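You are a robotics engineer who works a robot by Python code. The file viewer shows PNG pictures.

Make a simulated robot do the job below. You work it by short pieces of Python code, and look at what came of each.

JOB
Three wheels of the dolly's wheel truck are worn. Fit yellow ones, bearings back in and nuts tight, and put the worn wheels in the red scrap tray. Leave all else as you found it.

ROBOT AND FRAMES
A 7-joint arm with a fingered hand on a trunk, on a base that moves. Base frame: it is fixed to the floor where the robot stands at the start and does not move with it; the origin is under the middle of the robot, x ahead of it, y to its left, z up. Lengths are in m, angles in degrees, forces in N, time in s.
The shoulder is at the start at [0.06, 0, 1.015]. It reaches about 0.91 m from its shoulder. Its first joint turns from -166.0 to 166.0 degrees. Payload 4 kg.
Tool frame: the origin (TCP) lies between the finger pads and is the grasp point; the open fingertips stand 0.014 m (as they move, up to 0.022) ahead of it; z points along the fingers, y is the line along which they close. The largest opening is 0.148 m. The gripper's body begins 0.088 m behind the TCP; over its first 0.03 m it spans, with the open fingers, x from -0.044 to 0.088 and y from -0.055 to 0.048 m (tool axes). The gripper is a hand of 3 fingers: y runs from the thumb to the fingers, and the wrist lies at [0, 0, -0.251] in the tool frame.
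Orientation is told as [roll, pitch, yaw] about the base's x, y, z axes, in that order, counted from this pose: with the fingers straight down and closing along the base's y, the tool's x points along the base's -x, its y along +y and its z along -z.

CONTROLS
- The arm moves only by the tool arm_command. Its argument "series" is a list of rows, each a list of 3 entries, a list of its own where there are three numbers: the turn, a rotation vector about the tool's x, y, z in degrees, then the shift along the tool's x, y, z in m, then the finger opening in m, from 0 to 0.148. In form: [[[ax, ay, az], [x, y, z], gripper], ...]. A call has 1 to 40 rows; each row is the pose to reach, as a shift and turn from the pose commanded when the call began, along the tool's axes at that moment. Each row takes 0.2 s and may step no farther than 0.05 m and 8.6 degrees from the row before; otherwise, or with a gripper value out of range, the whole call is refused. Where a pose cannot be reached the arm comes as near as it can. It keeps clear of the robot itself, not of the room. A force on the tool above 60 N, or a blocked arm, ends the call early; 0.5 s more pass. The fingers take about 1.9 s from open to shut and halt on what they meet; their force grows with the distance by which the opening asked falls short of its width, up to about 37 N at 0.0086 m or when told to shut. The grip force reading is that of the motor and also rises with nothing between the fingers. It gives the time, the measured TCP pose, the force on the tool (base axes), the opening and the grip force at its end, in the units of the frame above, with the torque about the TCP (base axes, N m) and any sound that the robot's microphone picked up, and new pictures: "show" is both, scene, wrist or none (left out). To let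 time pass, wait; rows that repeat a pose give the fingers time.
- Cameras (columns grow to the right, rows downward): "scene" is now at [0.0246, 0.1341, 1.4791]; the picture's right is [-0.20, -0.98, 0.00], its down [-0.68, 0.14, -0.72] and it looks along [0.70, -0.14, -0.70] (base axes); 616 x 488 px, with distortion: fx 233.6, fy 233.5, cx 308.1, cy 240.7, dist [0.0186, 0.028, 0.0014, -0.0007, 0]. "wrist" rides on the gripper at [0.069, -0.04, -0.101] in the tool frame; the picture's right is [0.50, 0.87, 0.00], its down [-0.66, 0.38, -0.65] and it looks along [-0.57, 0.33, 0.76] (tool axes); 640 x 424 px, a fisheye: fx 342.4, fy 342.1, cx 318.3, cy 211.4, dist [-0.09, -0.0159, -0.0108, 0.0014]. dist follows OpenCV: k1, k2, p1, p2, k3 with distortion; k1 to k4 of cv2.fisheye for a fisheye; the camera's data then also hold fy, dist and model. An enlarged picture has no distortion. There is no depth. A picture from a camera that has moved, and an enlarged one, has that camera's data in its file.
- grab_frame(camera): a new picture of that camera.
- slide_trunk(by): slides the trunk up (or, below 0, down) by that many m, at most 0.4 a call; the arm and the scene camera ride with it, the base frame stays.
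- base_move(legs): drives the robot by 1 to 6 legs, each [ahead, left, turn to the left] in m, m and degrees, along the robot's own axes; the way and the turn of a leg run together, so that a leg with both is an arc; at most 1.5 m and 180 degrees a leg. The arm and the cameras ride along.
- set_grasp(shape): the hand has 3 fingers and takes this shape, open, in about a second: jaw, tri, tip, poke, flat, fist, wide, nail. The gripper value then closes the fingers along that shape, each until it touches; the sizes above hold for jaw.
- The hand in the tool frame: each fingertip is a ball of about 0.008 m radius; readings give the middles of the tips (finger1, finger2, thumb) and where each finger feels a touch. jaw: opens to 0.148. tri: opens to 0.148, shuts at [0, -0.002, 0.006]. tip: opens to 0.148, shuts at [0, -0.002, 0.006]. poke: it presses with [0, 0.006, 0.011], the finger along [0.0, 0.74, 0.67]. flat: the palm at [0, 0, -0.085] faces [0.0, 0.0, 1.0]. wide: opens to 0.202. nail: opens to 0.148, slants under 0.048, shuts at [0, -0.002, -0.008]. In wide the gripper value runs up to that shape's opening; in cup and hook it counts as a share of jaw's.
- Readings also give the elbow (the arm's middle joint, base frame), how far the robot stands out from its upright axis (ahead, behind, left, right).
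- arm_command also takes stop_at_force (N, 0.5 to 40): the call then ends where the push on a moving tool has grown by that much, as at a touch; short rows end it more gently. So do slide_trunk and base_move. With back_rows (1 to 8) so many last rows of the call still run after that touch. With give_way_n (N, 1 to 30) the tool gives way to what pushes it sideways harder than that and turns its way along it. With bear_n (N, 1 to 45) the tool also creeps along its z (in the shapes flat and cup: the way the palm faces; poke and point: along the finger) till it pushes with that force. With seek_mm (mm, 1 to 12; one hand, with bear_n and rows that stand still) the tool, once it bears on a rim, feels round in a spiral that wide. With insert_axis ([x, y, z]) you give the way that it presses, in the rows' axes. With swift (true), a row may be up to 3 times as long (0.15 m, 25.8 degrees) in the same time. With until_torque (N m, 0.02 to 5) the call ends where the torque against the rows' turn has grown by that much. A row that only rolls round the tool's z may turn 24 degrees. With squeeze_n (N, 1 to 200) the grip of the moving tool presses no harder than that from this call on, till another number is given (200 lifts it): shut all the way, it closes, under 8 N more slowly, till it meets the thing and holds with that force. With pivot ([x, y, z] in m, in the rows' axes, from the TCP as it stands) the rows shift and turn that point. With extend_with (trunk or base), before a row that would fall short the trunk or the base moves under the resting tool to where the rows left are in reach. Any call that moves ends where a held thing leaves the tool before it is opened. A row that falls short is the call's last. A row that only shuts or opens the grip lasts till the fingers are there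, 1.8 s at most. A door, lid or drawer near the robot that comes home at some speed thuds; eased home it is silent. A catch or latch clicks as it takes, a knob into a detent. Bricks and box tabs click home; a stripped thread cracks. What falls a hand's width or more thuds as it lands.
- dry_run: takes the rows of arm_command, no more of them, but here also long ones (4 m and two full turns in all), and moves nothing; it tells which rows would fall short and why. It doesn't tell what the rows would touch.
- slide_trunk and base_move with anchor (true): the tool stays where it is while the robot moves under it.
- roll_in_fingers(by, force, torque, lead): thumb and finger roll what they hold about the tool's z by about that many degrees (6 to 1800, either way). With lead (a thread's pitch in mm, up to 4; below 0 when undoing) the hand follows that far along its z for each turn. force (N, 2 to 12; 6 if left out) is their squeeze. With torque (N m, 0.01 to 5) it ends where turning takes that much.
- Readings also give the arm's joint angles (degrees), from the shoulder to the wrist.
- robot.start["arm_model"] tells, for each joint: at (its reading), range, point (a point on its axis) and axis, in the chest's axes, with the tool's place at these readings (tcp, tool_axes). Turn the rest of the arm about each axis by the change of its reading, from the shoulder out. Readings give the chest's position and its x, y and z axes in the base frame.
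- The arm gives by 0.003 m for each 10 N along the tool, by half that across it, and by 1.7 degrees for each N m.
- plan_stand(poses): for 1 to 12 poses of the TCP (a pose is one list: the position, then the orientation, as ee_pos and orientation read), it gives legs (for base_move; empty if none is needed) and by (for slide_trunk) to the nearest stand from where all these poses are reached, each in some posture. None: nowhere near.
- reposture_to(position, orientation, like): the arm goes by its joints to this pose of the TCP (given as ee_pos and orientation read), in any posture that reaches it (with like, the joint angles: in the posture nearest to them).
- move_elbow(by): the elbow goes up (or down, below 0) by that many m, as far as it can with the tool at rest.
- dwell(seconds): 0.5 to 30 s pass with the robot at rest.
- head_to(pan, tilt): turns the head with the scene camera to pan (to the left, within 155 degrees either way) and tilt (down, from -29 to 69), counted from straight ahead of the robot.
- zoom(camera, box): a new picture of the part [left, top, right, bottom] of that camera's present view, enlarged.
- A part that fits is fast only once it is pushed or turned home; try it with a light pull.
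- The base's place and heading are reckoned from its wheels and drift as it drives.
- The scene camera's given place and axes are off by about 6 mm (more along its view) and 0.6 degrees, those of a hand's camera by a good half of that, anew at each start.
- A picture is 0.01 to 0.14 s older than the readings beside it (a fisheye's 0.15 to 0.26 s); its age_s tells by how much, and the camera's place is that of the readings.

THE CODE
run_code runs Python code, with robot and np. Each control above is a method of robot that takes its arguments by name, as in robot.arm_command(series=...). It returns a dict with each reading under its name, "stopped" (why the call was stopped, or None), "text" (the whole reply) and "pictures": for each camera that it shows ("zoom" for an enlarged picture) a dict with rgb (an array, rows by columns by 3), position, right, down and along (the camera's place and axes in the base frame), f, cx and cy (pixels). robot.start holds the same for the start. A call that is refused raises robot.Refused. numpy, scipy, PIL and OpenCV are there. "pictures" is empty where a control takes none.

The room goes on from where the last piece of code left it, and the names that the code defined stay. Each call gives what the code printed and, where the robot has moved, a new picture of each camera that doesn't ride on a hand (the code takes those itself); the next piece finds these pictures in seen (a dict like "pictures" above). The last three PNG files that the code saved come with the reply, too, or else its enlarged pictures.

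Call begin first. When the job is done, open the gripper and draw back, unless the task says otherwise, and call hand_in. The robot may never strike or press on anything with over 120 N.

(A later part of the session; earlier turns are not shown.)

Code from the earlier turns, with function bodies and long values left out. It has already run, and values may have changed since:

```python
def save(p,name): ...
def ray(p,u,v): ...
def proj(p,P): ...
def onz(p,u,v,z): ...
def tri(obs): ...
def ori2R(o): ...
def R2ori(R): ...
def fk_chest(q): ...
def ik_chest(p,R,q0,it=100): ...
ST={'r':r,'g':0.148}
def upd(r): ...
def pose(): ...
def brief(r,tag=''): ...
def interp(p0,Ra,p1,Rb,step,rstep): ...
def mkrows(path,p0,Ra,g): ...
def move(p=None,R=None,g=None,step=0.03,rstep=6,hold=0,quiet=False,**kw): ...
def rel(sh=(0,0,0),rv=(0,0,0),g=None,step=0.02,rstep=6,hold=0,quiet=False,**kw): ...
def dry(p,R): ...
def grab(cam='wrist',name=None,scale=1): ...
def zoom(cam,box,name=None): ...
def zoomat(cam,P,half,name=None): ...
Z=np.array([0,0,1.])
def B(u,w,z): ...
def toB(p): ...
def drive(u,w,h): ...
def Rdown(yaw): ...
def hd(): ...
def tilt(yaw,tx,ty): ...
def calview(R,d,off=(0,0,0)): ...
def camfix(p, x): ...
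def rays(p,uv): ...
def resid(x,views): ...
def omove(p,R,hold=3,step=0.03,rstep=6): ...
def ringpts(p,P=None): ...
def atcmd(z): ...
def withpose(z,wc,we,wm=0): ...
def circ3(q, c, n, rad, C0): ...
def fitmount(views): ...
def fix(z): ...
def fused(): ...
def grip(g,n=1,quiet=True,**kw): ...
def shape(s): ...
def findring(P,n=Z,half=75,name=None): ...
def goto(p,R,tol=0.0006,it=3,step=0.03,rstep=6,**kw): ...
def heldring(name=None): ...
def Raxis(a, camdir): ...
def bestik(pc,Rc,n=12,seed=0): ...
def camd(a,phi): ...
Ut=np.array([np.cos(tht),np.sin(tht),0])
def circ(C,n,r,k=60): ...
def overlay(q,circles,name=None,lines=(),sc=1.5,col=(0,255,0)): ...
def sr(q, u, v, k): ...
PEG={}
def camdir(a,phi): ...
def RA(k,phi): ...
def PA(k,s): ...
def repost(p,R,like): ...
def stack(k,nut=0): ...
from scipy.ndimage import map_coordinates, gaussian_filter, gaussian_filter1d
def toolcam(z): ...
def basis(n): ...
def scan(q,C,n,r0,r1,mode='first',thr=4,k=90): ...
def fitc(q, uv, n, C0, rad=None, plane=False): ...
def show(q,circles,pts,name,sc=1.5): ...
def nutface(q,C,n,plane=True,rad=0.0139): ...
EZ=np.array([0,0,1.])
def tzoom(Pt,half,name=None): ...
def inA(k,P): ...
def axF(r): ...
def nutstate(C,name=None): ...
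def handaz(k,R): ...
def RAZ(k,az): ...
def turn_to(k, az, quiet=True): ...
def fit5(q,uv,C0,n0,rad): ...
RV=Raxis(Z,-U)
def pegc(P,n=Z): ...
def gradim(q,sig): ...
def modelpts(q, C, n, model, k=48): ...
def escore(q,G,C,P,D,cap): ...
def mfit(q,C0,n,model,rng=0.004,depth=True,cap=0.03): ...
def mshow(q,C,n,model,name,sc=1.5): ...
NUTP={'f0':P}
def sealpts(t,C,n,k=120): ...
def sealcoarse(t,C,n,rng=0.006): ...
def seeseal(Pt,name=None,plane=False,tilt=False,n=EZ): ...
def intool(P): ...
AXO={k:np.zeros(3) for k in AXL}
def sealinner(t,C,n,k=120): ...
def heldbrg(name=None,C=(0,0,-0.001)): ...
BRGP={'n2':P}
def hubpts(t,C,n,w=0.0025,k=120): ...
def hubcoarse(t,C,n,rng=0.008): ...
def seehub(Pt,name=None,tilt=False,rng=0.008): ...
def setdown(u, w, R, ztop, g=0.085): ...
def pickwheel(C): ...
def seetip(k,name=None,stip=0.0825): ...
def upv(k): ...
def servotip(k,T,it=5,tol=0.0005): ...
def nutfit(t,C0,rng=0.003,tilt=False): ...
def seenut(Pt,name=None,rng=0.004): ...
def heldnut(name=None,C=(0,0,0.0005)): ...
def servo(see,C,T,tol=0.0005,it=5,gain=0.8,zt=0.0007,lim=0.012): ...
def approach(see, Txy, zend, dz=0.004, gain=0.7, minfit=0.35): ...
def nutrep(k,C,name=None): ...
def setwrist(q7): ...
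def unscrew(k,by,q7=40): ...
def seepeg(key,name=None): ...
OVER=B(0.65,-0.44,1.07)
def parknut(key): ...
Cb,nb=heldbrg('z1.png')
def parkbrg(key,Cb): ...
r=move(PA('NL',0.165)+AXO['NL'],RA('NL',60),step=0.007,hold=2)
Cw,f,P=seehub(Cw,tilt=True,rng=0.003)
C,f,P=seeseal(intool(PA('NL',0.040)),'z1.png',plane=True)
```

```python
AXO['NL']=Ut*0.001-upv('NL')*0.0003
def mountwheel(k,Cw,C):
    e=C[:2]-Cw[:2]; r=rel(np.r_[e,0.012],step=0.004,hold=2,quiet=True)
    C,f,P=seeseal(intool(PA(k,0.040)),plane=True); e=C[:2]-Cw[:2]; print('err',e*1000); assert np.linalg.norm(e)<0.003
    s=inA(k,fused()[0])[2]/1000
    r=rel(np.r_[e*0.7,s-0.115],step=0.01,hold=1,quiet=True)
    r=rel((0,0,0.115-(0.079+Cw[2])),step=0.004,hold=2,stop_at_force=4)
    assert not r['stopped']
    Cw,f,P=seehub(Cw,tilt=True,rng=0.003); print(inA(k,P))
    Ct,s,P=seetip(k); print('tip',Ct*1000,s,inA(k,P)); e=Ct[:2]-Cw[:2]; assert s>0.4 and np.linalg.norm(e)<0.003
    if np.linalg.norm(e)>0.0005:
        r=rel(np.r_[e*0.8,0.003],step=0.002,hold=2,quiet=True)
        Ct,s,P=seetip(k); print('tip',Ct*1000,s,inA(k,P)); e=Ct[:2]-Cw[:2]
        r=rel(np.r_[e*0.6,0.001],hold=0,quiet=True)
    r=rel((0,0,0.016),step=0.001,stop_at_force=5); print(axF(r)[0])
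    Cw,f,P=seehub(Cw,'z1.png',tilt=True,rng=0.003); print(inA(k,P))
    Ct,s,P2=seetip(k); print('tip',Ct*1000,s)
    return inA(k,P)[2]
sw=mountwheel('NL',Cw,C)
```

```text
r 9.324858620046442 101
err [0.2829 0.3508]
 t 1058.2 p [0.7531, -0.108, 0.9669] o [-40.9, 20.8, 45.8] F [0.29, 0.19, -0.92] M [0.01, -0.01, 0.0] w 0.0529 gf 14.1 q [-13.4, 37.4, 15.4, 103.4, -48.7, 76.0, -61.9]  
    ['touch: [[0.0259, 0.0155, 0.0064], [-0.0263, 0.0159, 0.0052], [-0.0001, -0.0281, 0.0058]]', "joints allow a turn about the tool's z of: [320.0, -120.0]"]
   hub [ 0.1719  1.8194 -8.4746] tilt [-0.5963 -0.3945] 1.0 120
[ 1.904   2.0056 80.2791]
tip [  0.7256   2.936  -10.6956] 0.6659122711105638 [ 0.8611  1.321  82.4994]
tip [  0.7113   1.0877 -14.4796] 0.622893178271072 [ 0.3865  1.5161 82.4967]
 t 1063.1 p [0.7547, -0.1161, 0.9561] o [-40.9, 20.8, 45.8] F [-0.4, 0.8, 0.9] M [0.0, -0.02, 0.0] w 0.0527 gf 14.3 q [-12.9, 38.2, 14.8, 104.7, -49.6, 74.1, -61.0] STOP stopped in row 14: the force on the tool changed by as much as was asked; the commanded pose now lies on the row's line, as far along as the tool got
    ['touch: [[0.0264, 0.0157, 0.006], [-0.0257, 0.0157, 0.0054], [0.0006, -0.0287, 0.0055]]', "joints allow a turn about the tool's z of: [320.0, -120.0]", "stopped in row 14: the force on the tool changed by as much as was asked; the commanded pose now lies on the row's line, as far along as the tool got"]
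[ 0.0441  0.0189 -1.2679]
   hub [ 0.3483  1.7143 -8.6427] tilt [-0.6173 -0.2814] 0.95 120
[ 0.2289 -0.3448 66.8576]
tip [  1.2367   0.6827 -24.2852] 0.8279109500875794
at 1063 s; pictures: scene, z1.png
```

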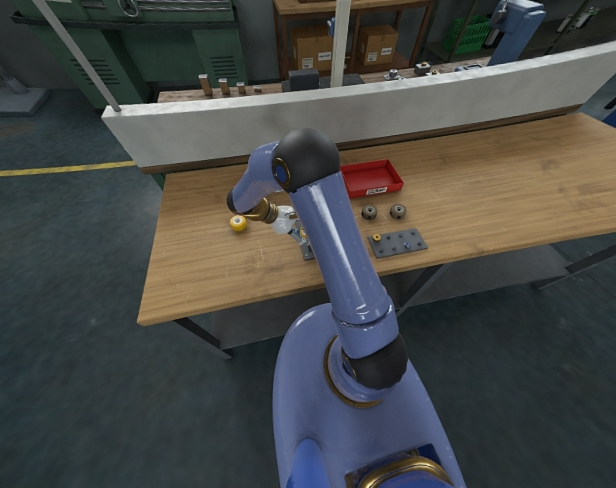

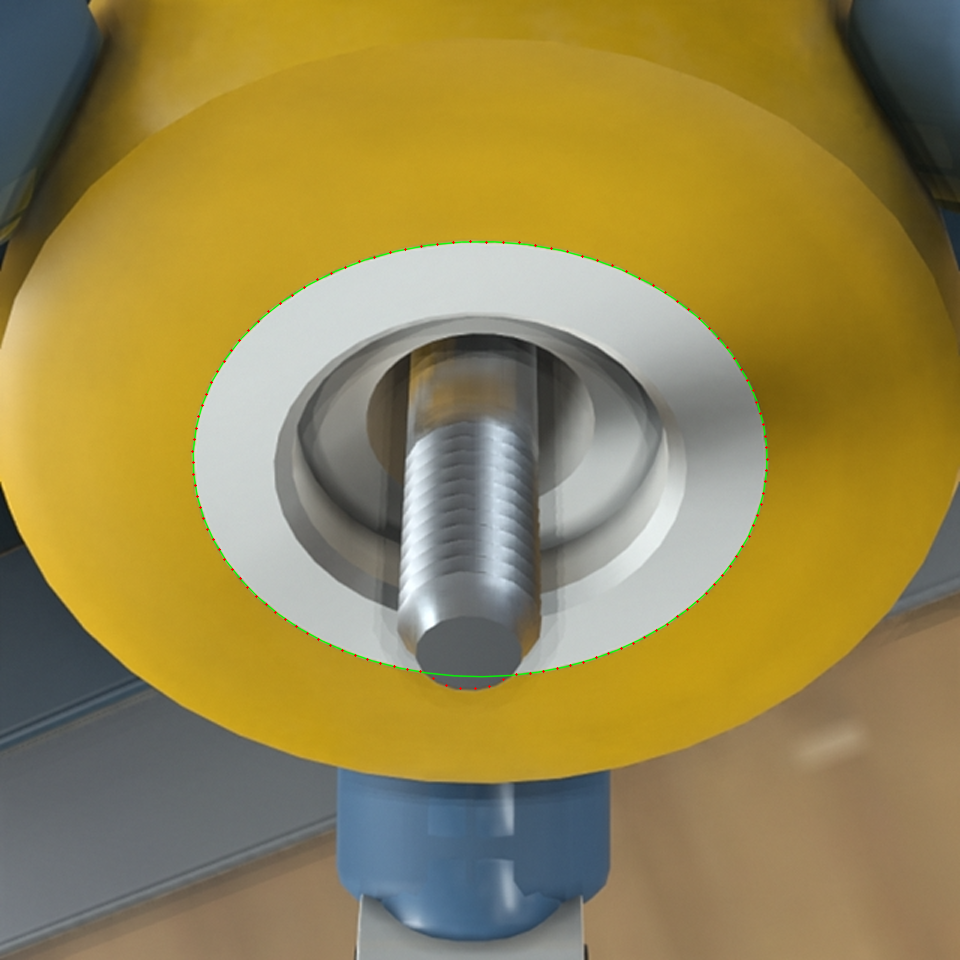

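```python
r=grip(0.08,3); r=rel((0,0,-0.045),step=0.01,hold=2,quiet=True)
C,f,P=seehub(intool(PA('NL',0.0675)),tilt=True); print(inA('NL',P))
r=rel((0,0,-0.05),step=0.02,quiet=True)
shape('tip'); grip(0.034,3)
r=move(OVER,RV,quiet=True)
r=move(BRGP['n2']+Z*0.12,RV,quiet=True)
r=move(BRGP['n2']+Z*0.028,RV,hold=2,step=0.015,quiet=True)
C,P=servo(seeseal,intool(BRGP['n2']),(0.0,0.0,0.014),it=1)
C,P=servo(seeseal,C,(0.0,0.0,0.003),it=5,zt=0.0005,tol=0.0006)
r=grip(0.0,8,quiet=False,squeeze_n=5); print(axF(r)[0])
Cb,nb=heldbrg(None,C)
r=rel((0,0,-0.012),step=0.002,hold=1)
Cb,nb=heldbrg('z1.png',Cb)
```

```text
hub [-2.5675  3.4242 36.3246] tilt [ 0.5617 -1.4493] 1.0 120
[ 0.8189 -0.7406 66.8036]
   see [ 0.8416  1.0026 26.2157] 1.0
   see [-0.6281  0.3727 13.4982] 0.97
   see [-0.5546  0.3591 13.3703] 0.98
   see [-0.4404  0.4748  2.8715] 1.0
   see [ 0.0553 -0.698   3.5037] 1.0
   see [0.3721 0.3652 3.3296] 1.0
 t 1085.4 p [0.8269, -0.4728, 0.8735] o [0.1, 0.0, -7.7] F [-0.09, -0.94, 0.14] M [-0.01, 0.01, 0.02] w 0.0185 gf 4.8 q [45.5, 39.2, -1.2, 103.1, 1.3, 37.9, -104.0]  
    ['touch: [[0.0099, 0.004, 0.0045], [-0.01, 0.0055, 0.0056], [0.0001, -0.0102, 0.0063]]', "joints allow a turn about the tool's z of: [320.0, -120.0]"]
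   tips [[0.0147, 0.0093, 0.0053], [-0.0151, 0.008, 0.0048], [0.0002, -0.016, 0.0062]]
[-0.0368 -0.9433 -0.1416]
held brg [-0.0058  0.7419  3.0972] tilt [-0.2564  1.4178] 1.0 rin 6.157
 t 1086.9 p [0.8266, -0.4725, 0.8851] o [0.1, 0.0, -7.7] F [-0.6, -0.8, 0.0] M [0.01, -0.03, 0.03] w 0.0181 gf 5.2 q [45.6, 37.7, -1.1, 103.1, 1.2, 39.3, -103.9]  
    ['touch: [[0.0099, 0.0057, 0.0051], [-0.009, 0.0053, 0.0046], [-0.0005, -0.0103, 0.0057]]', "joints allow a turn about the tool's z of: [320.0, -120.0]"]
held brg [-0.1042  1.1578  3.1395] tilt [-0.1704  1.2627] 1.0 rin 6.158
at 1087 s; pictures: scene, z1.png
```

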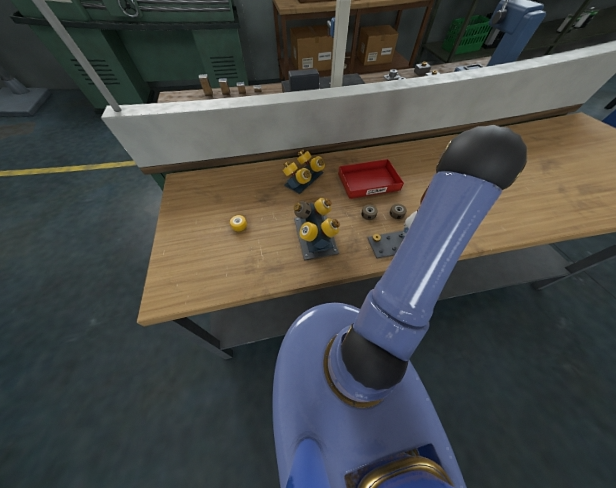

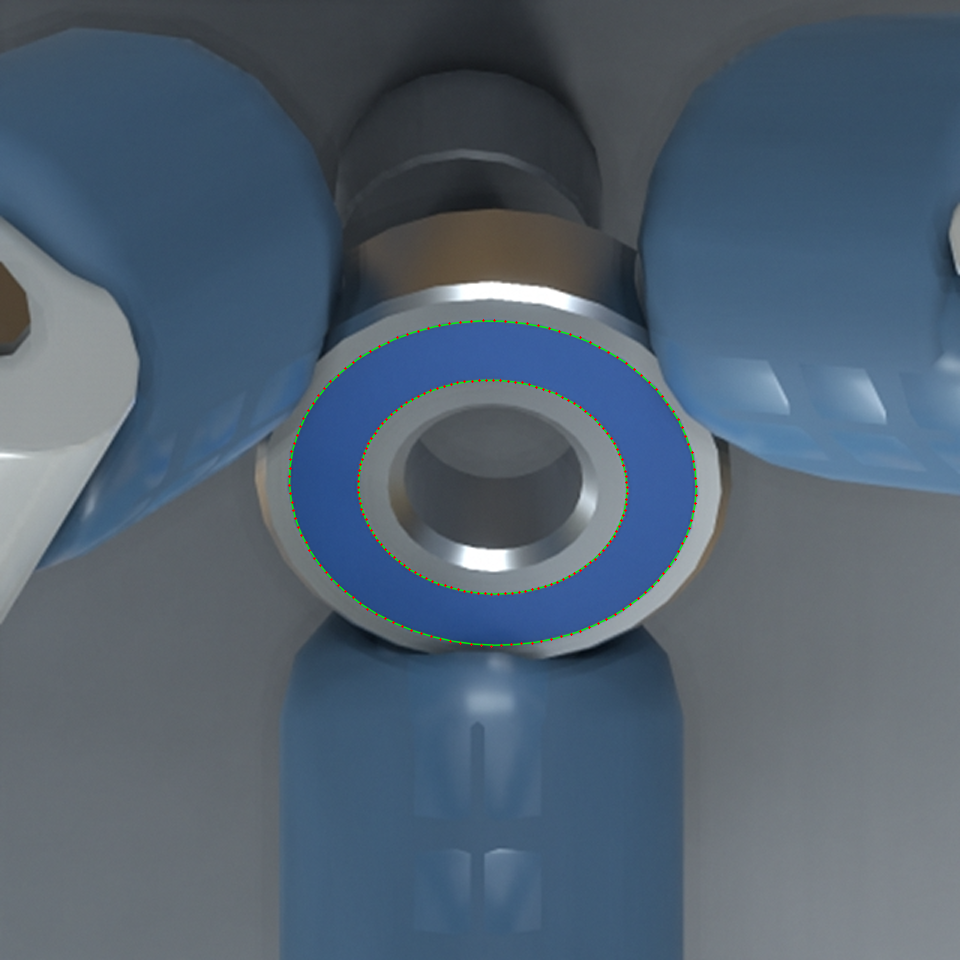

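```python
def brg_to_axle(k,phi,Cb):
    r=move(pose()[0]+Z*0.13,RV,step=0.02,quiet=True)
    r=move(OVER,RV,step=0.025,quiet=True)
    r=move(PA(k,0.15),RA(k,phi),step=0.02,rstep=4,quiet=True)
    r=move(PA(k,0.13)+AXO[k],RA(k,phi),step=0.007,hold=2)
    Cb,nb=heldbrg(None,Cb); Cbot=Cb+nb*0.007
    Ct,e=approach(lambda:seetip(k),Cbot,0.033)
    r=rel(np.r_[e*0.7,Ct[2]-Cbot[2]-0.003],step=0.004,hold=1,quiet=True)
    r=rel((0,0,0.018),step=0.001,stop_at_force=4); print(axF(r)[0],inA(k,fused()[0]))
    Cb,nb=heldbrg('z1.png',Cb); return Cb
Cb=brg_to_axle('NL',60,Cb)
```

```text
t 1097.1 p [0.7337, -0.0693, 1.0034] o [-40.9, 20.9, 45.8] F [-0.15, 0.21, -0.15] M [0.03, 0.04, 0.03] w 0.0179 gf 4.8 q [-16.7, 36.4, 17.9, 97.4, -45.3, 83.8, -63.5]  
    ['touch: [[0.0092, 0.0058, 0.0063], [-0.0104, 0.0063, 0.0062], [0.0001, -0.01, 0.006]]', "joints allow a turn about the tool's z of: [320.0, -120.0]"]
held brg [0.1014 1.3317 2.7569] tilt [ 0.1614 -0.0954] 0.99 rin 6.102
   appr [ 2.1231 -1.8672 45.691 ] err [ 2.002  -3.1872] 0.65
   appr [-1.1078  2.5046 42.3437] err [-1.2289  1.1846] 0.71
   appr [-0.3526  1.5446 38.596 ] err [-0.4737  0.2245] 0.71
   appr [-1.0314  1.8987 34.9626] err [-1.1525  0.5786] 0.76
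   appr [-0.1801  0.8126 33.7721] err [-0.3012 -0.5074] 0.74
 t 1106.1 p [0.7477, -0.1008, 0.9725] o [-40.9, 20.8, 45.7] F [-0.9, 0.9, 1.2] M [-0.05, -0.02, 0.01] w 0.0195 gf 5.5 q [-14.1, 37.2, 16.0, 102.5, -48.0, 77.5, -61.9] STOP stopped in row 17: the force on the tool changed by as much as was asked; the commanded pose now lies on the row's line, as far along as the tool got
    ['touch: [[0.0094, 0.0057, 0.0055], [-0.0102, 0.0051, 0.0047], [-0.0002, -0.012, 0.0084]]', "joints allow a turn about the tool's z of: [320.0, -120.0]", "stopped in row 17: the force on the tool changed by as much as was asked; the commanded pose now lies on the row's line, as far along as the tool got"]
[ 0.4116  0.2239 -1.6854] [ 0.9968  0.8838 82.2414]
held brg [0.177  0.8651 2.4918] tilt [-0.5107  0.3263] 1.0 rin 6.112
at 1106 s; pictures: scene, z1.png
```

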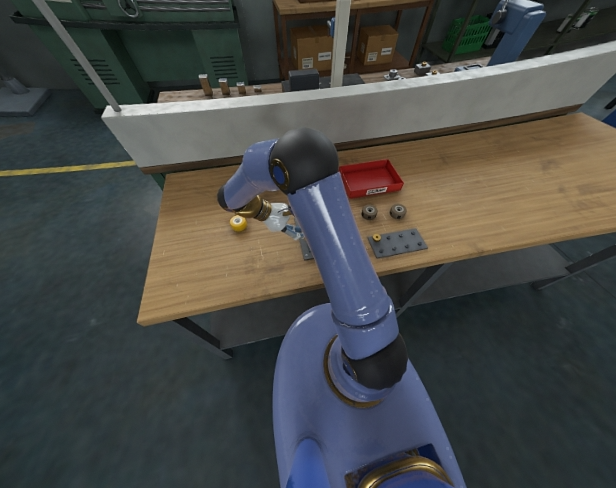

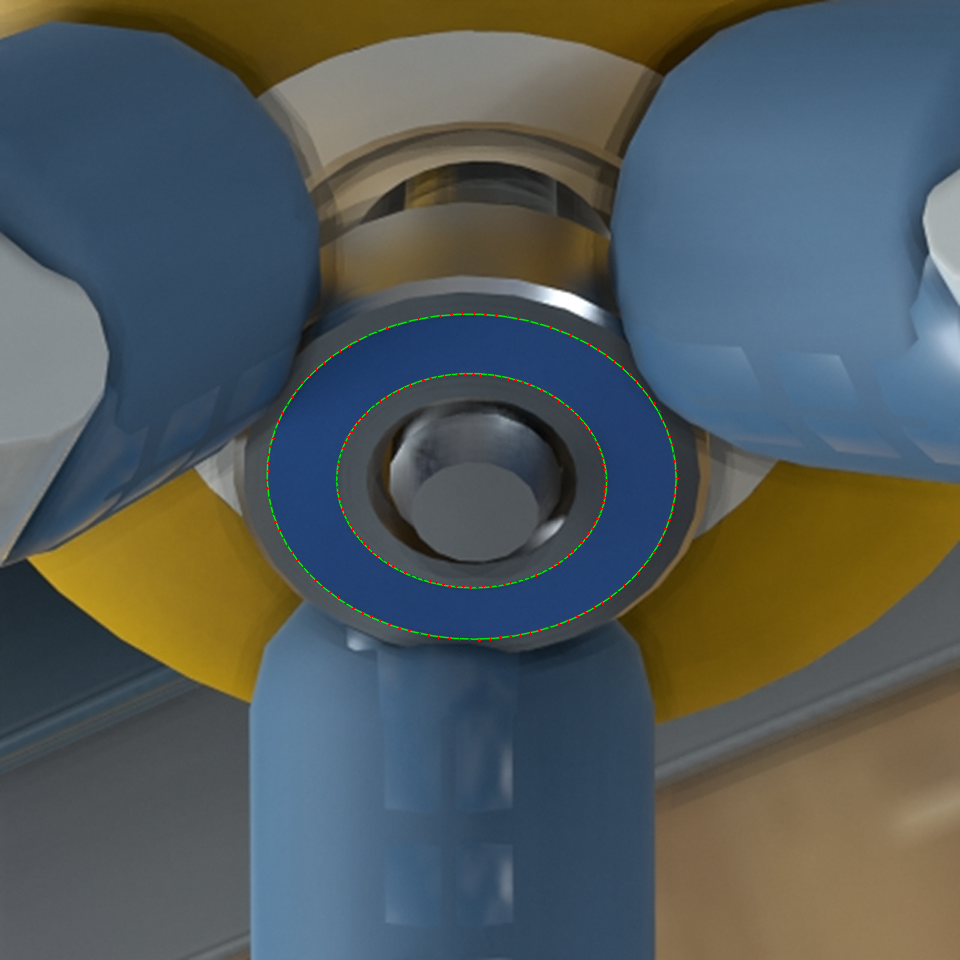

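```python
r=grip(0.030,6,quiet=False)
C,f,P=seeseal(np.array([0,0,0.010]),'z1.png',tilt=True); print(C*1000,f,inA('NL',P))
```

```text
t 1108.4 p [0.7477, -0.101, 0.973] o [-40.9, 20.7, 45.7] F [-0.4, 1.13, 0.87] M [-0.03, -0.06, 0.03] w 0.0292 gf 0.1 q [-14.1, 37.2, 16.0, 102.6, -48.0, 77.5, -61.9]  
    ['touch: [-, -, [0.0002, -0.0239, 0.0153]]', "joints allow a turn about the tool's z of: [320.0, -120.0]"]
   tips [[0.0195, 0.0098, 0.0043], [-0.0187, 0.0103, 0.0042], [-0.0005, -0.0223, 0.0058]]
   seal [-0.615   1.6799 13.7726] tilt [-0.2104  1.2148] 0.99 101
[-0.615   1.6799 13.7726] 0.9900990099009901 [ 0.6625 -0.2763 68.5287]
at 1109 s; pictures: scene, z1.png
```

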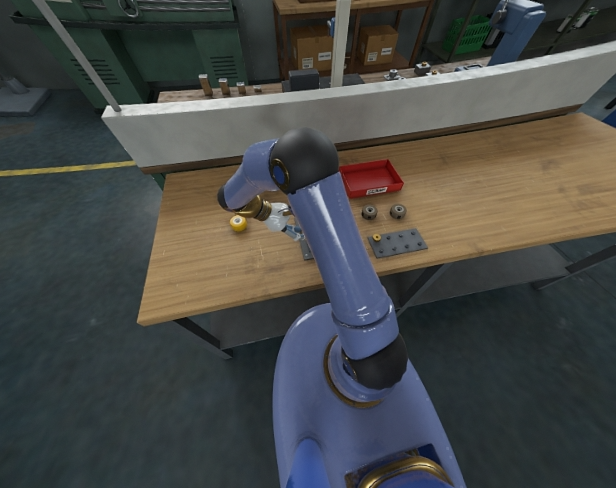

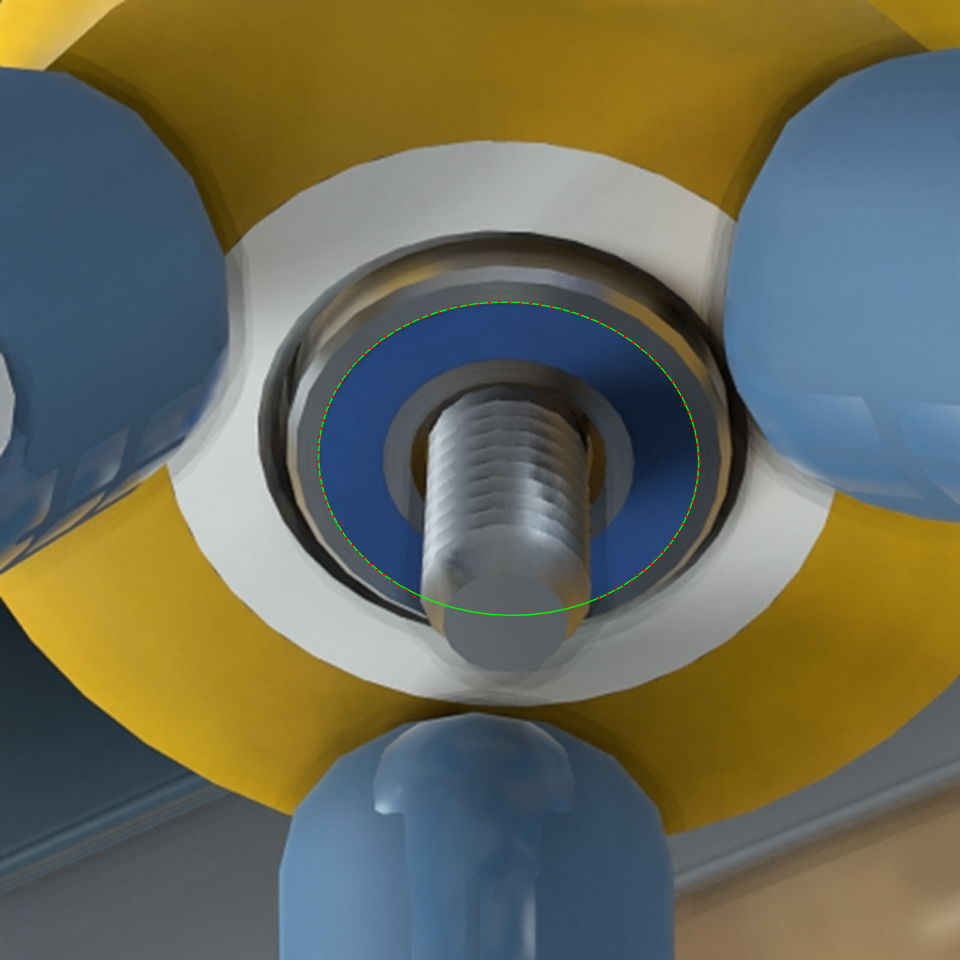

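```python
def fetchnut(key):
    grip(0.046,2)
    r=move(OVER,RV,quiet=True)
    r=move(NUTP[key]+Z*0.12,RV,quiet=True)
    r=move(NUTP[key]+Z*0.024,RV,hold=2,step=0.015,quiet=True)
    C,P=servo(seenut,intool(NUTP[key]),(0.0,0.0,0.012),it=1)
    C,P=servo(seenut,C,(0.0,0.0,0.0003),it=4,zt=0.0006,tol=0.0007)
    r=grip(0.0,6,quiet=False,squeeze_n=7); assert 0.022<r['width']<0.03
    r=rel((0,0,-0.012),step=0.002,hold=1,quiet=True)
    return heldnut(None,C)
def nut_to_axle(k,phi,Cn):
    r=move(pose()[0]+Z*0.13,RV,step=0.02,quiet=True)
    r=move(OVER,RV,step=0.025,quiet=True)
    r=move(PA(k,0.16),RA(k,phi),step=0.02,rstep=4,quiet=True)
    r=move(PA(k,0.14)+AXO[k],RA(k,phi),step=0.007,hold=2)
    Cn,nn=heldnut(None,Cn); Cbot=Cn+nn*0.014
    Ct,e=approach(lambda:seetip(k),Cbot,0.039)
    r=rel(np.r_[e*0.7,Ct[2]-Cbot[2]-0.003],step=0.004,hold=1,quiet=True)
    r=rel((0,0,0.016),step=0.001,stop_at_force=4); print(axF(r)[0],inA(k,fused()[0]))
    Cn,nn=heldnut('z2.png',Cn); p,R=fused(); print('nut',inA(k,p+R@Cn)); return Cn
r=rel((0,0,-0.02),step=0.006,hold=2,quiet=True)
Ch,f,Ph=seehub(intool(PA('NL',0.0675)),tilt=True); Cs,f,Ps=seeseal(intool(PA('NL',0.0695)),'z1.png',tilt=True); print(inA('NL',Ph),inA('NL',Ps))
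r=rel((0,0,-0.05),step=0.02,quiet=True)
Cn,nn=fetchnut('f0')
Cn=nut_to_axle('NL',75,Cn)
```

```text
hub [-0.3402  2.5785 34.1096] tilt [-0.2203  0.0197] 1.0 96
   seal [-0.0063  2.3216 32.0634] tilt [-0.0949  0.2335] 1.0 101
[ 0.3649 -0.5253 67.4658] [ 0.2048 -0.1367 69.5123]
   see [ 0.4999  2.4099 24.2211] 0.93
   see [-0.2467 -0.8237 11.9562] 0.97
   see [-0.249  -0.8215 11.9609] 0.97
   see [0.165  0.144  0.4849] 0.96
 t 1123.5 p [0.832, -0.3588, 0.8773] o [-0.1, 0.1, -7.3] F [0.07, -0.19, 0.14] M [0.02, -0.03, 0.02] w 0.0243 gf 7.6 q [34.0, 36.2, 1.9, 108.1, -2.1, 35.8, -87.6]  
    ['touch: [[0.0122, 0.0077, 0.0057], [-0.0142, 0.0071, 0.0064], [-0.0008, -0.0142, 0.0055]]', "joints allow a turn about the tool's z of: [310.0, -130.0]"]
   tips [[0.0172, 0.01, 0.0057], [-0.017, 0.0104, 0.0063], [-0.0002, -0.0196, 0.0058]]
held nut [-0.2694  0.2326 -0.144 ] tilt [-0.369   0.5733] 0.98 coarse [-0.0363  0.1012 -0.5088]
 t 1135.1 p [0.7301, -0.0609, 1.0126] o [-35.3, 29.9, 58.4] F [0.49, 0.19, -0.66] M [0.02, 0.0, -0.02] w 0.0232 gf 7.1 q [-16.1, 36.5, 20.1, 96.0, -45.5, 86.1, -77.9]  
    ['touch: [[0.012, 0.0063, 0.006], [-0.0125, 0.0073, 0.0059], [-0.0008, -0.0153, 0.0055]]', "joints allow a turn about the tool's z of: [340.0, -100.0]"]
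held nut [-0.5222 -0.2679  0.0614] tilt [0.5695 1.0523] 0.84 coarse [-0.3636 -0.3543 -0.2089]
   appr [ 1.7185  0.0012 58.5609] err [2.1016 0.0121] 0.75
   appr [-0.6727 -0.2044 54.5717] err [-0.2896 -0.1936] 0.79
   appr [-0.6197 -0.4874 51.4001] err [-0.2366 -0.4766] 0.79
   appr [-0.6454  0.2281 46.0238] err [-0.2623  0.239 ] 0.8
   appr [-0.1491 -0.7836 42.1081] err [ 0.234  -0.7728] 0.75
   appr [-0.1537  0.543  38.5232] err [0.2294 0.5538] 0.75
 t 1144.7 p [0.7444, -0.0964, 0.9771] o [-35.3, 29.8, 58.4] F [0.1, 0.5, 1.6] M [-0.02, -0.04, 0.0] w 0.0234 gf 6.6 q [-13.1, 37.3, 18.1, 102.1, -48.4, 78.8, -76.0] STOP stopped in row 15: the force on the tool changed by as much as was asked; the commanded pose now lies on the row's line, as far along as the tool got
    ['touch: [[0.0119, 0.0056, 0.0055], [-0.0129, 0.0064, 0.005], [-0.0009, -0.0154, 0.0062]]', "joints allow a turn about the tool's z of: [340.0, -100.0]", "stopped in row 15: the force on the tool changed by as much as was asked; the commanded pose now lies on the row's line, as far along as the tool got"]
[ 0.3801 -0.7953 -1.4293] [-0.0567  0.4888 87.7478]
held nut [-0.4251  0.0715 -0.0231] tilt [-0.1773  0.0092] 0.91 coarse [-0.2837 -0.0226 -0.3042]
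nut [ 0.1949  0.1388 87.7708]
at 1145 s; pictures: scene, z1.png, z2.png
```

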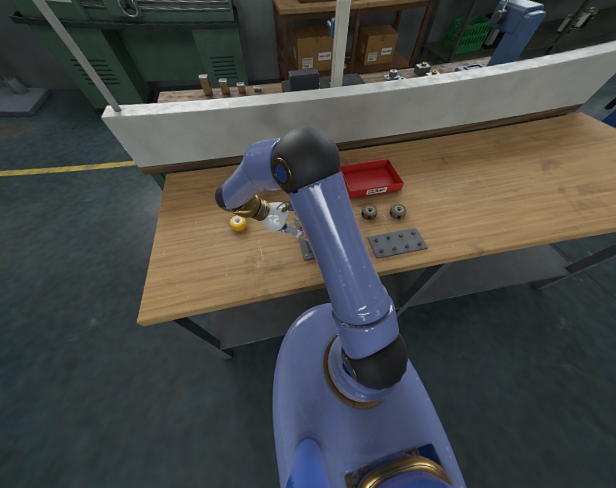

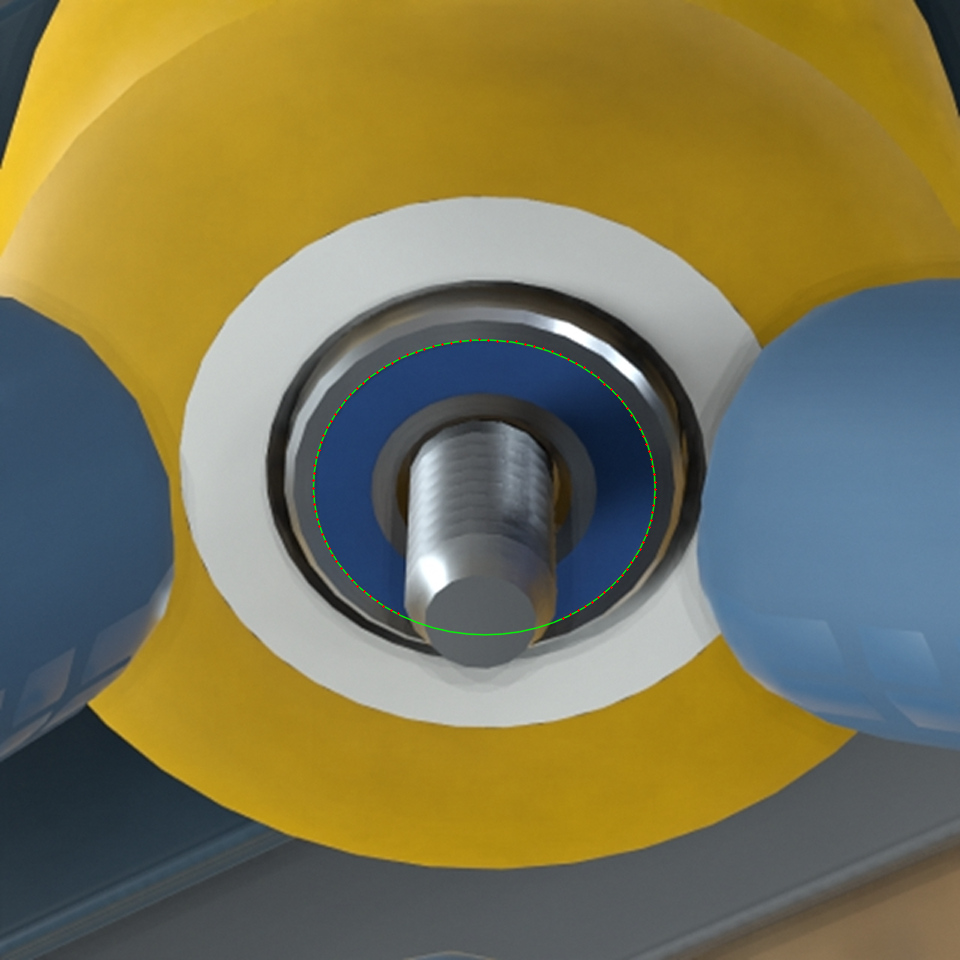

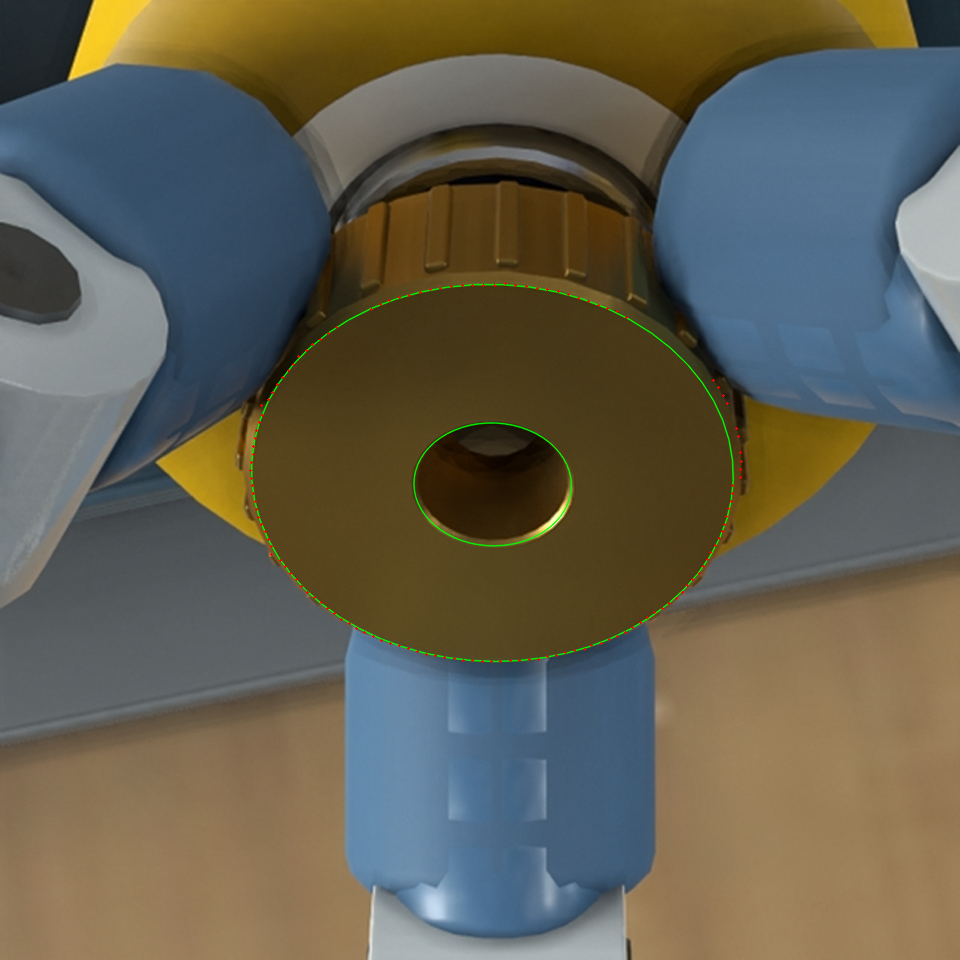

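```python
r=rel((0,0,0.0005),hold=2); print(axF(r)[0])
r=upd(robot.roll_in_fingers(by=720,force=6,lead=1.25)); brief(r); ST['g']=0.036
C,f,P=seenut(np.array([0,0,-0.001])); print(C*1000,f,inA('NL',P))
def screw(k,by,torque,force=6,q7=-80,z=0.0003):
    grip(0.044,2); rel((0,0,-0.002),quiet=True); setwrist(q7)
    C,P=servo(seenut,np.array([0,0,0.001]),(0,0.0,z),it=4); print(inA(k,P))
    nutrep(k,C)
    grip(0.036,2)
    r=upd(robot.roll_in_fingers(by=by,force=force,lead=1.25,torque=torque)); brief(r); ST['g']=0.036
    return nutrep(k,np.zeros(3),'z1.png')
C=screw('NL',1080,0.12)
```

```text
t 1145.4 p [0.7444, -0.0964, 0.9771] o [-35.3, 29.9, 58.5] F [0.02, 0.51, 1.41] M [-0.06, -0.06, -0.02] w 0.0233 gf 6.6 q [-13.1, 37.3, 18.1, 102.1, -48.4, 78.8, -76.0]  
    ['touch: [[0.0115, 0.0062, 0.0059], [-0.0129, 0.0056, 0.0068], [-0.0016, -0.0146, 0.0063]]', "joints allow a turn about the tool's z of: [340.0, -100.0]"]
[ 0.3168 -0.631  -1.3229]
 t 1184.4 p [0.7455, -0.0976, 0.9745] o [35.2, -29.5, -121.9] F [-0.16, -0.12, 0.17] M [0.0, 0.0, -0.01] w 0.0315 gf 0.0 q [-59.4, 45.2, -45.2, 102.3, -12.0, 61.6, 74.5]  
    ['fingers rolled: 720.0', 'strokes: 5']
[ 0.1868 -0.2007 -0.7841] 0.7552447552447552 [ 0.8805 -0.1107 87.1238]
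   see [-0.0528 -0.1787  1.6754] 0.92
   see [-0.4798  0.0277  0.9103] 0.94
[ 0.5939 -0.5089 86.6402]
nut tool [-0.4614  0.0087  0.9014] 0.94 axle [ 0.5965 -0.4826 86.649 ] hand az 130.4 rib 12.4 tip depth 3.8 0.61
 t 1240.4 p [0.7456, -0.0997, 0.9728] o [20.9, -40.4, -98.5] F [-0.08, 0.74, -0.52] M [0.01, 0.0, 0.0] w 0.0351 gf 0.1 q [-52.1, 41.6, -35.0, 101.9, -19.6, 63.9, 58.8] STOP the twist at the wrist rose to the torque asked for
    ['fingers rolled: 763.0', 'strokes: 6', 'stopped: the twist at the wrist rose to the torque asked for']
nut tool [ 1.278  -0.4001 -0.773 ] 0.8 axle [ 0.4675 -0.6689 84.5687] hand az -66.3 rib 4.5 tip depth 1.6 0.98
at 1240 s; pictures: scene, z1.png
```

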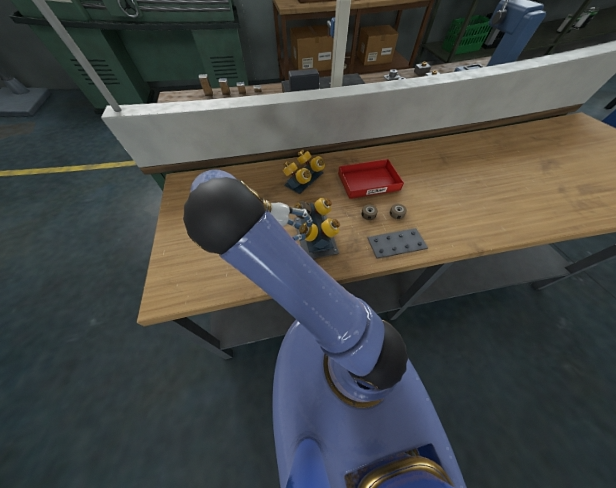

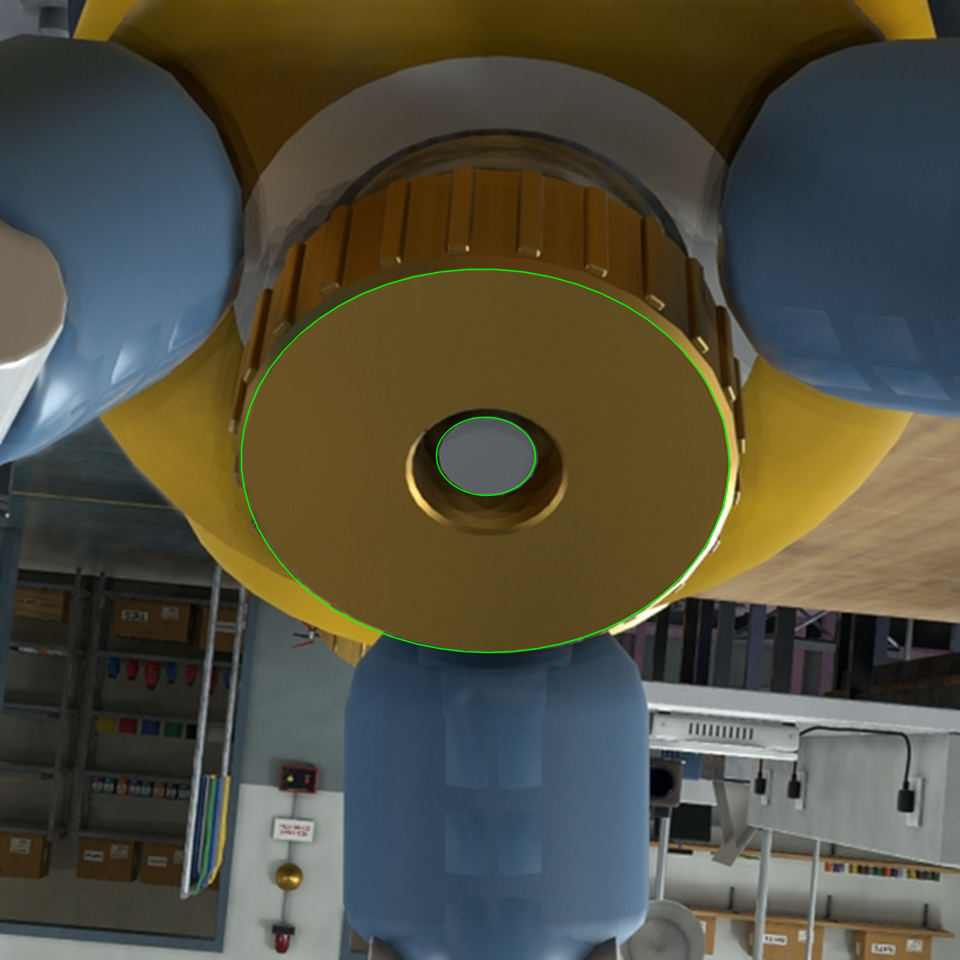

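```python
C=screw('NL',90,0.38,force=12,q7=-70,z=-0.0002)
```

```text
see [-0.6778  0.3799  2.2355] 0.69
   see [-0.054  -0.4129  0.6403] 0.67
   see [-0.2442 -0.3005  0.1597] 0.66
[ 1.1619 -0.2622 82.9792]
nut tool [-0.3279 -0.2711  0.2719] 0.75 axle [ 1.2037 -0.3403 82.8668] hand az 139.1 rib 3.3 tip depth 1.6 0.99
 t 1258.9 p [0.7448, -0.1041, 0.9755] o [-33.0, -31.5, -16.7] F [-0.86, 0.39, 0.15] M [-0.02, 0.01, 0.02] w 0.0342 gf 0.1 q [-35.5, 36.1, -12.5, 102.8, -33.6, 68.9, 5.9]  
    ['fingers rolled: 90.0', 'strokes: 2']
nut tool [ 1.9261  4.8731 -0.7484] 0.78 axle [ 0.2649 -0.4558 83.0823] hand az -130.8 rib 3.6 tip depth 1.44 1.0
at 1259 s; pictures: scene, z1.png
```

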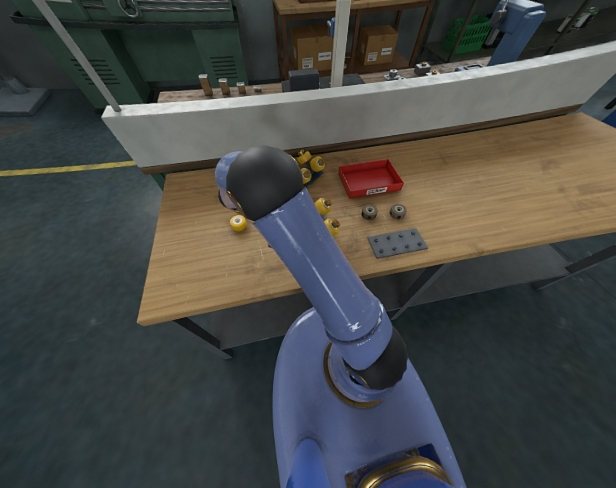

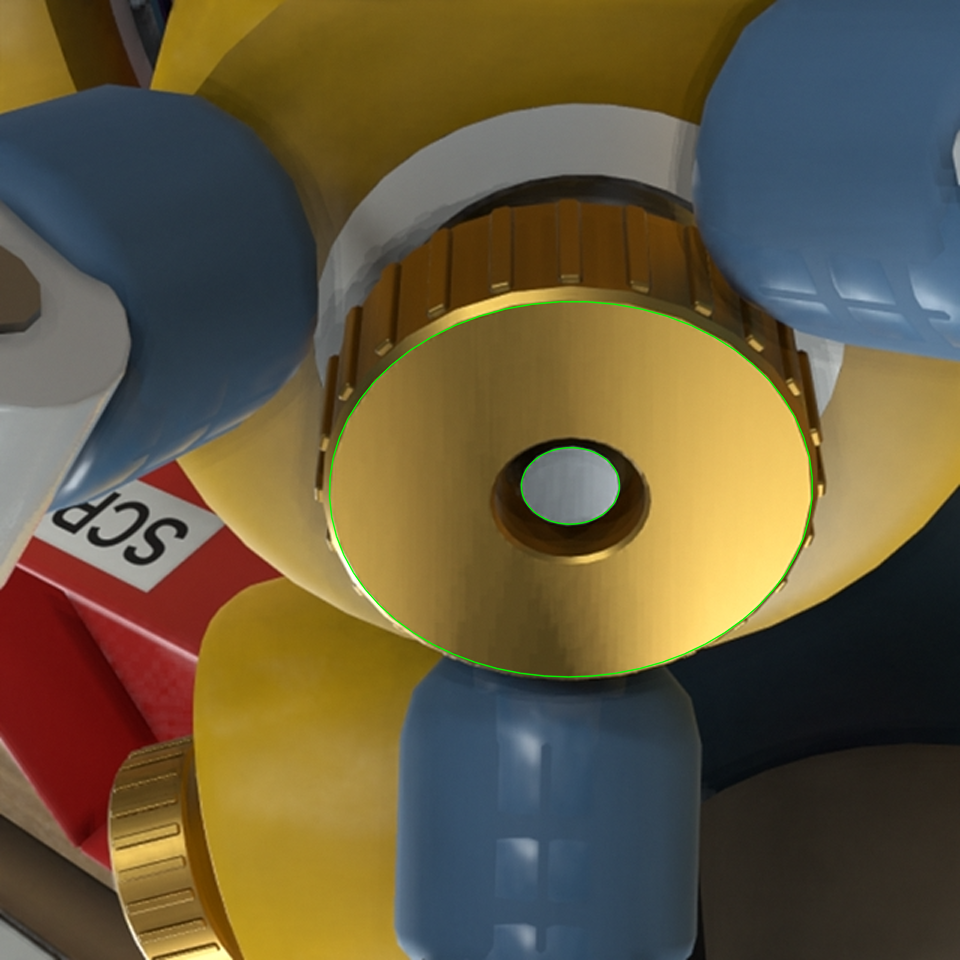

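```python
def ribtool(C):
    t,q=tzoom(C,70); C,n,f,uv,C1=nutfit(t,C,0.003)
    g=t['rgb'].astype(float).mean(2); az=np.radians(np.arange(-60,0,0.25)); prof=[]
    for dz,rad in [(0.0008,0.0147),(0.001,0.0148),(0.0012,0.0149)]:
        Pp=C+np.c_[rad*np.cos(az),rad*np.sin(az),np.full(len(az),dz)]; p=proj(t,Pp); prof.append(map_coordinates(g,[p[:,1],p[:,0]],order=1))
    pr=np.mean(prof,0); pr=np.abs(pr-gaussian_filter1d(pr,40)); pr-=pr.mean(); ph=np.degrees(np.angle((pr*np.exp(24j*az)).sum()))/24
    return C,ph,q['tR']
def torque_test(k,sq=28,lim=0.33,step=1.5,n=14):
    r=grip(0.0,8,squeeze_n=sq); print('grip',r['width'],r['grasp_force'],r['fingertips'],axF(r)[0])
    C=np.zeros(3); Ms=[]
    for i in range(n+1):
        if i: r=rel((0,0,0),(0,0,step),hold=2,quiet=True)
        M=np.mean([axF(r)[1][2]]+[axF(upd(robot.dwell(seconds=0.5)))[1][2]]); F=axF(r)[0]
        C,ph,R=ribtool(C); Ms.append(M)
        print(i,'Mz',round(M,3),'F',F.round(1),'nut',(C*1000).round(1),'hand',round(handaz(k,R),1),'rib',round((ph+handaz(k,R))%15,1),'w',r['width'],'tipz',[t[2] for t in r['fingertips']], r.get('sound',''))
        if abs(M)>lim or r['stopped'] or r['width']<0.022: break
    # unwind before letting go
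    return i,Ms
grip(0.046,2); rel((0,0,-0.002),quiet=True); setwrist(-60)
C,f,P=seenut(intool(PA('NL',0.0835)+AXO['NL']))
C,P=servo(seenut,C,(0,0.0,-0.0006),it=5,zt=0.0005)
C=nutrep('NL',C)
i,Ms=torque_test('NL')
```

```text
see [-4.0902  2.5942  3.4537] 0.73
   see [ 0.2993  0.0528 -1.2931] 0.73
   see [-0.406  -0.3713 -0.6252] 0.65
   see [-0.4045 -0.301  -0.5616] 0.7
   see [-0.3746 -0.2918 -0.5879] 0.69
nut tool [-0.3892 -0.2886 -0.5906] 0.72 axle [ 0.8979  1.0037 82.9945] hand az 150.1 rib 3.8 tip depth 1.56 0.99
grip 0.0314 28.0 [[0.0158, 0.0093, 0.0053], [-0.0169, 0.01, 0.0033], [-0.0001, -0.0199, 0.0042]] [2.1568 0.476  0.2296]
0 Mz 0.05 F [2.2 0.5 0.2] nut [-1.3 -0.6 -1.5] hand 150.2 rib 2.8 w 0.0314 tipz [0.0053, 0.0033, 0.0042] 
1 Mz 0.069 F [3.6 0.6 0.8] nut [-1.5 -0.5 -1.3] hand 151.8 rib 3.2 w 0.0313 tipz [0.0053, 0.0033, 0.0042] 
2 Mz 0.06 F [3.1 0.7 0.8] nut [-1.3 -0.7 -1.6] hand 153.1 rib 3.1 w 0.0313 tipz [0.005, 0.0028, 0.0042] 
3 Mz 0.048 F [ 3.6  2.2 -0.3] nut [-1.1 -0.6 -1.7] hand 154.6 rib 3.2 w 0.0309 tipz [0.0047, 0.0028, 0.0042] 
4 Mz -0.047 F [5.1 2.1 0.2] nut [-0.7 -0.7 -2.1] hand 156.0 rib 3.4 w 0.0316 tipz [0.0047, 0.0028, 0.0042] 
5 Mz -0.148 F [ 3.3  1.3 -0.7] nut [-1.4 -0.7 -1.9] hand 157.4 rib 3.8 w 0.0313 tipz [0.0047, 0.0028, 0.0042] 
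6 Mz -0.184 F [ 3.   1.1 -0.6] nut [-2.  -0.6 -2.1] hand 158.9 rib 4.0 w 0.0318 tipz [0.0043, 0.0028, 0.0032] 
7 Mz -0.264 F [ 5.4  3.  -0.6] nut [-2.  -0.3 -2.4] hand 160.2 rib 3.9 w 0.0318 tipz [0.0038, 0.0034, 0.0028] 
8 Mz -0.277 F [ 5.3  1.9 -0.5] nut [-2.1 -0.5 -2.3] hand 161.7 rib 4.6 w 0.0321 tipz [0.0038, 0.0029, 0.0028] 
9 Mz -0.359 F [ 5.3  2.4 -0.7] nut [-1.7 -0.8 -3.2] hand 162.9 rib 6.7 w 0.0321 tipz [0.0038, 0.0034, 0.0028]
at 1282 s; pictures: scene, 1440_zoom.png, 1444_zoom.png, 1448_zoom.png
```

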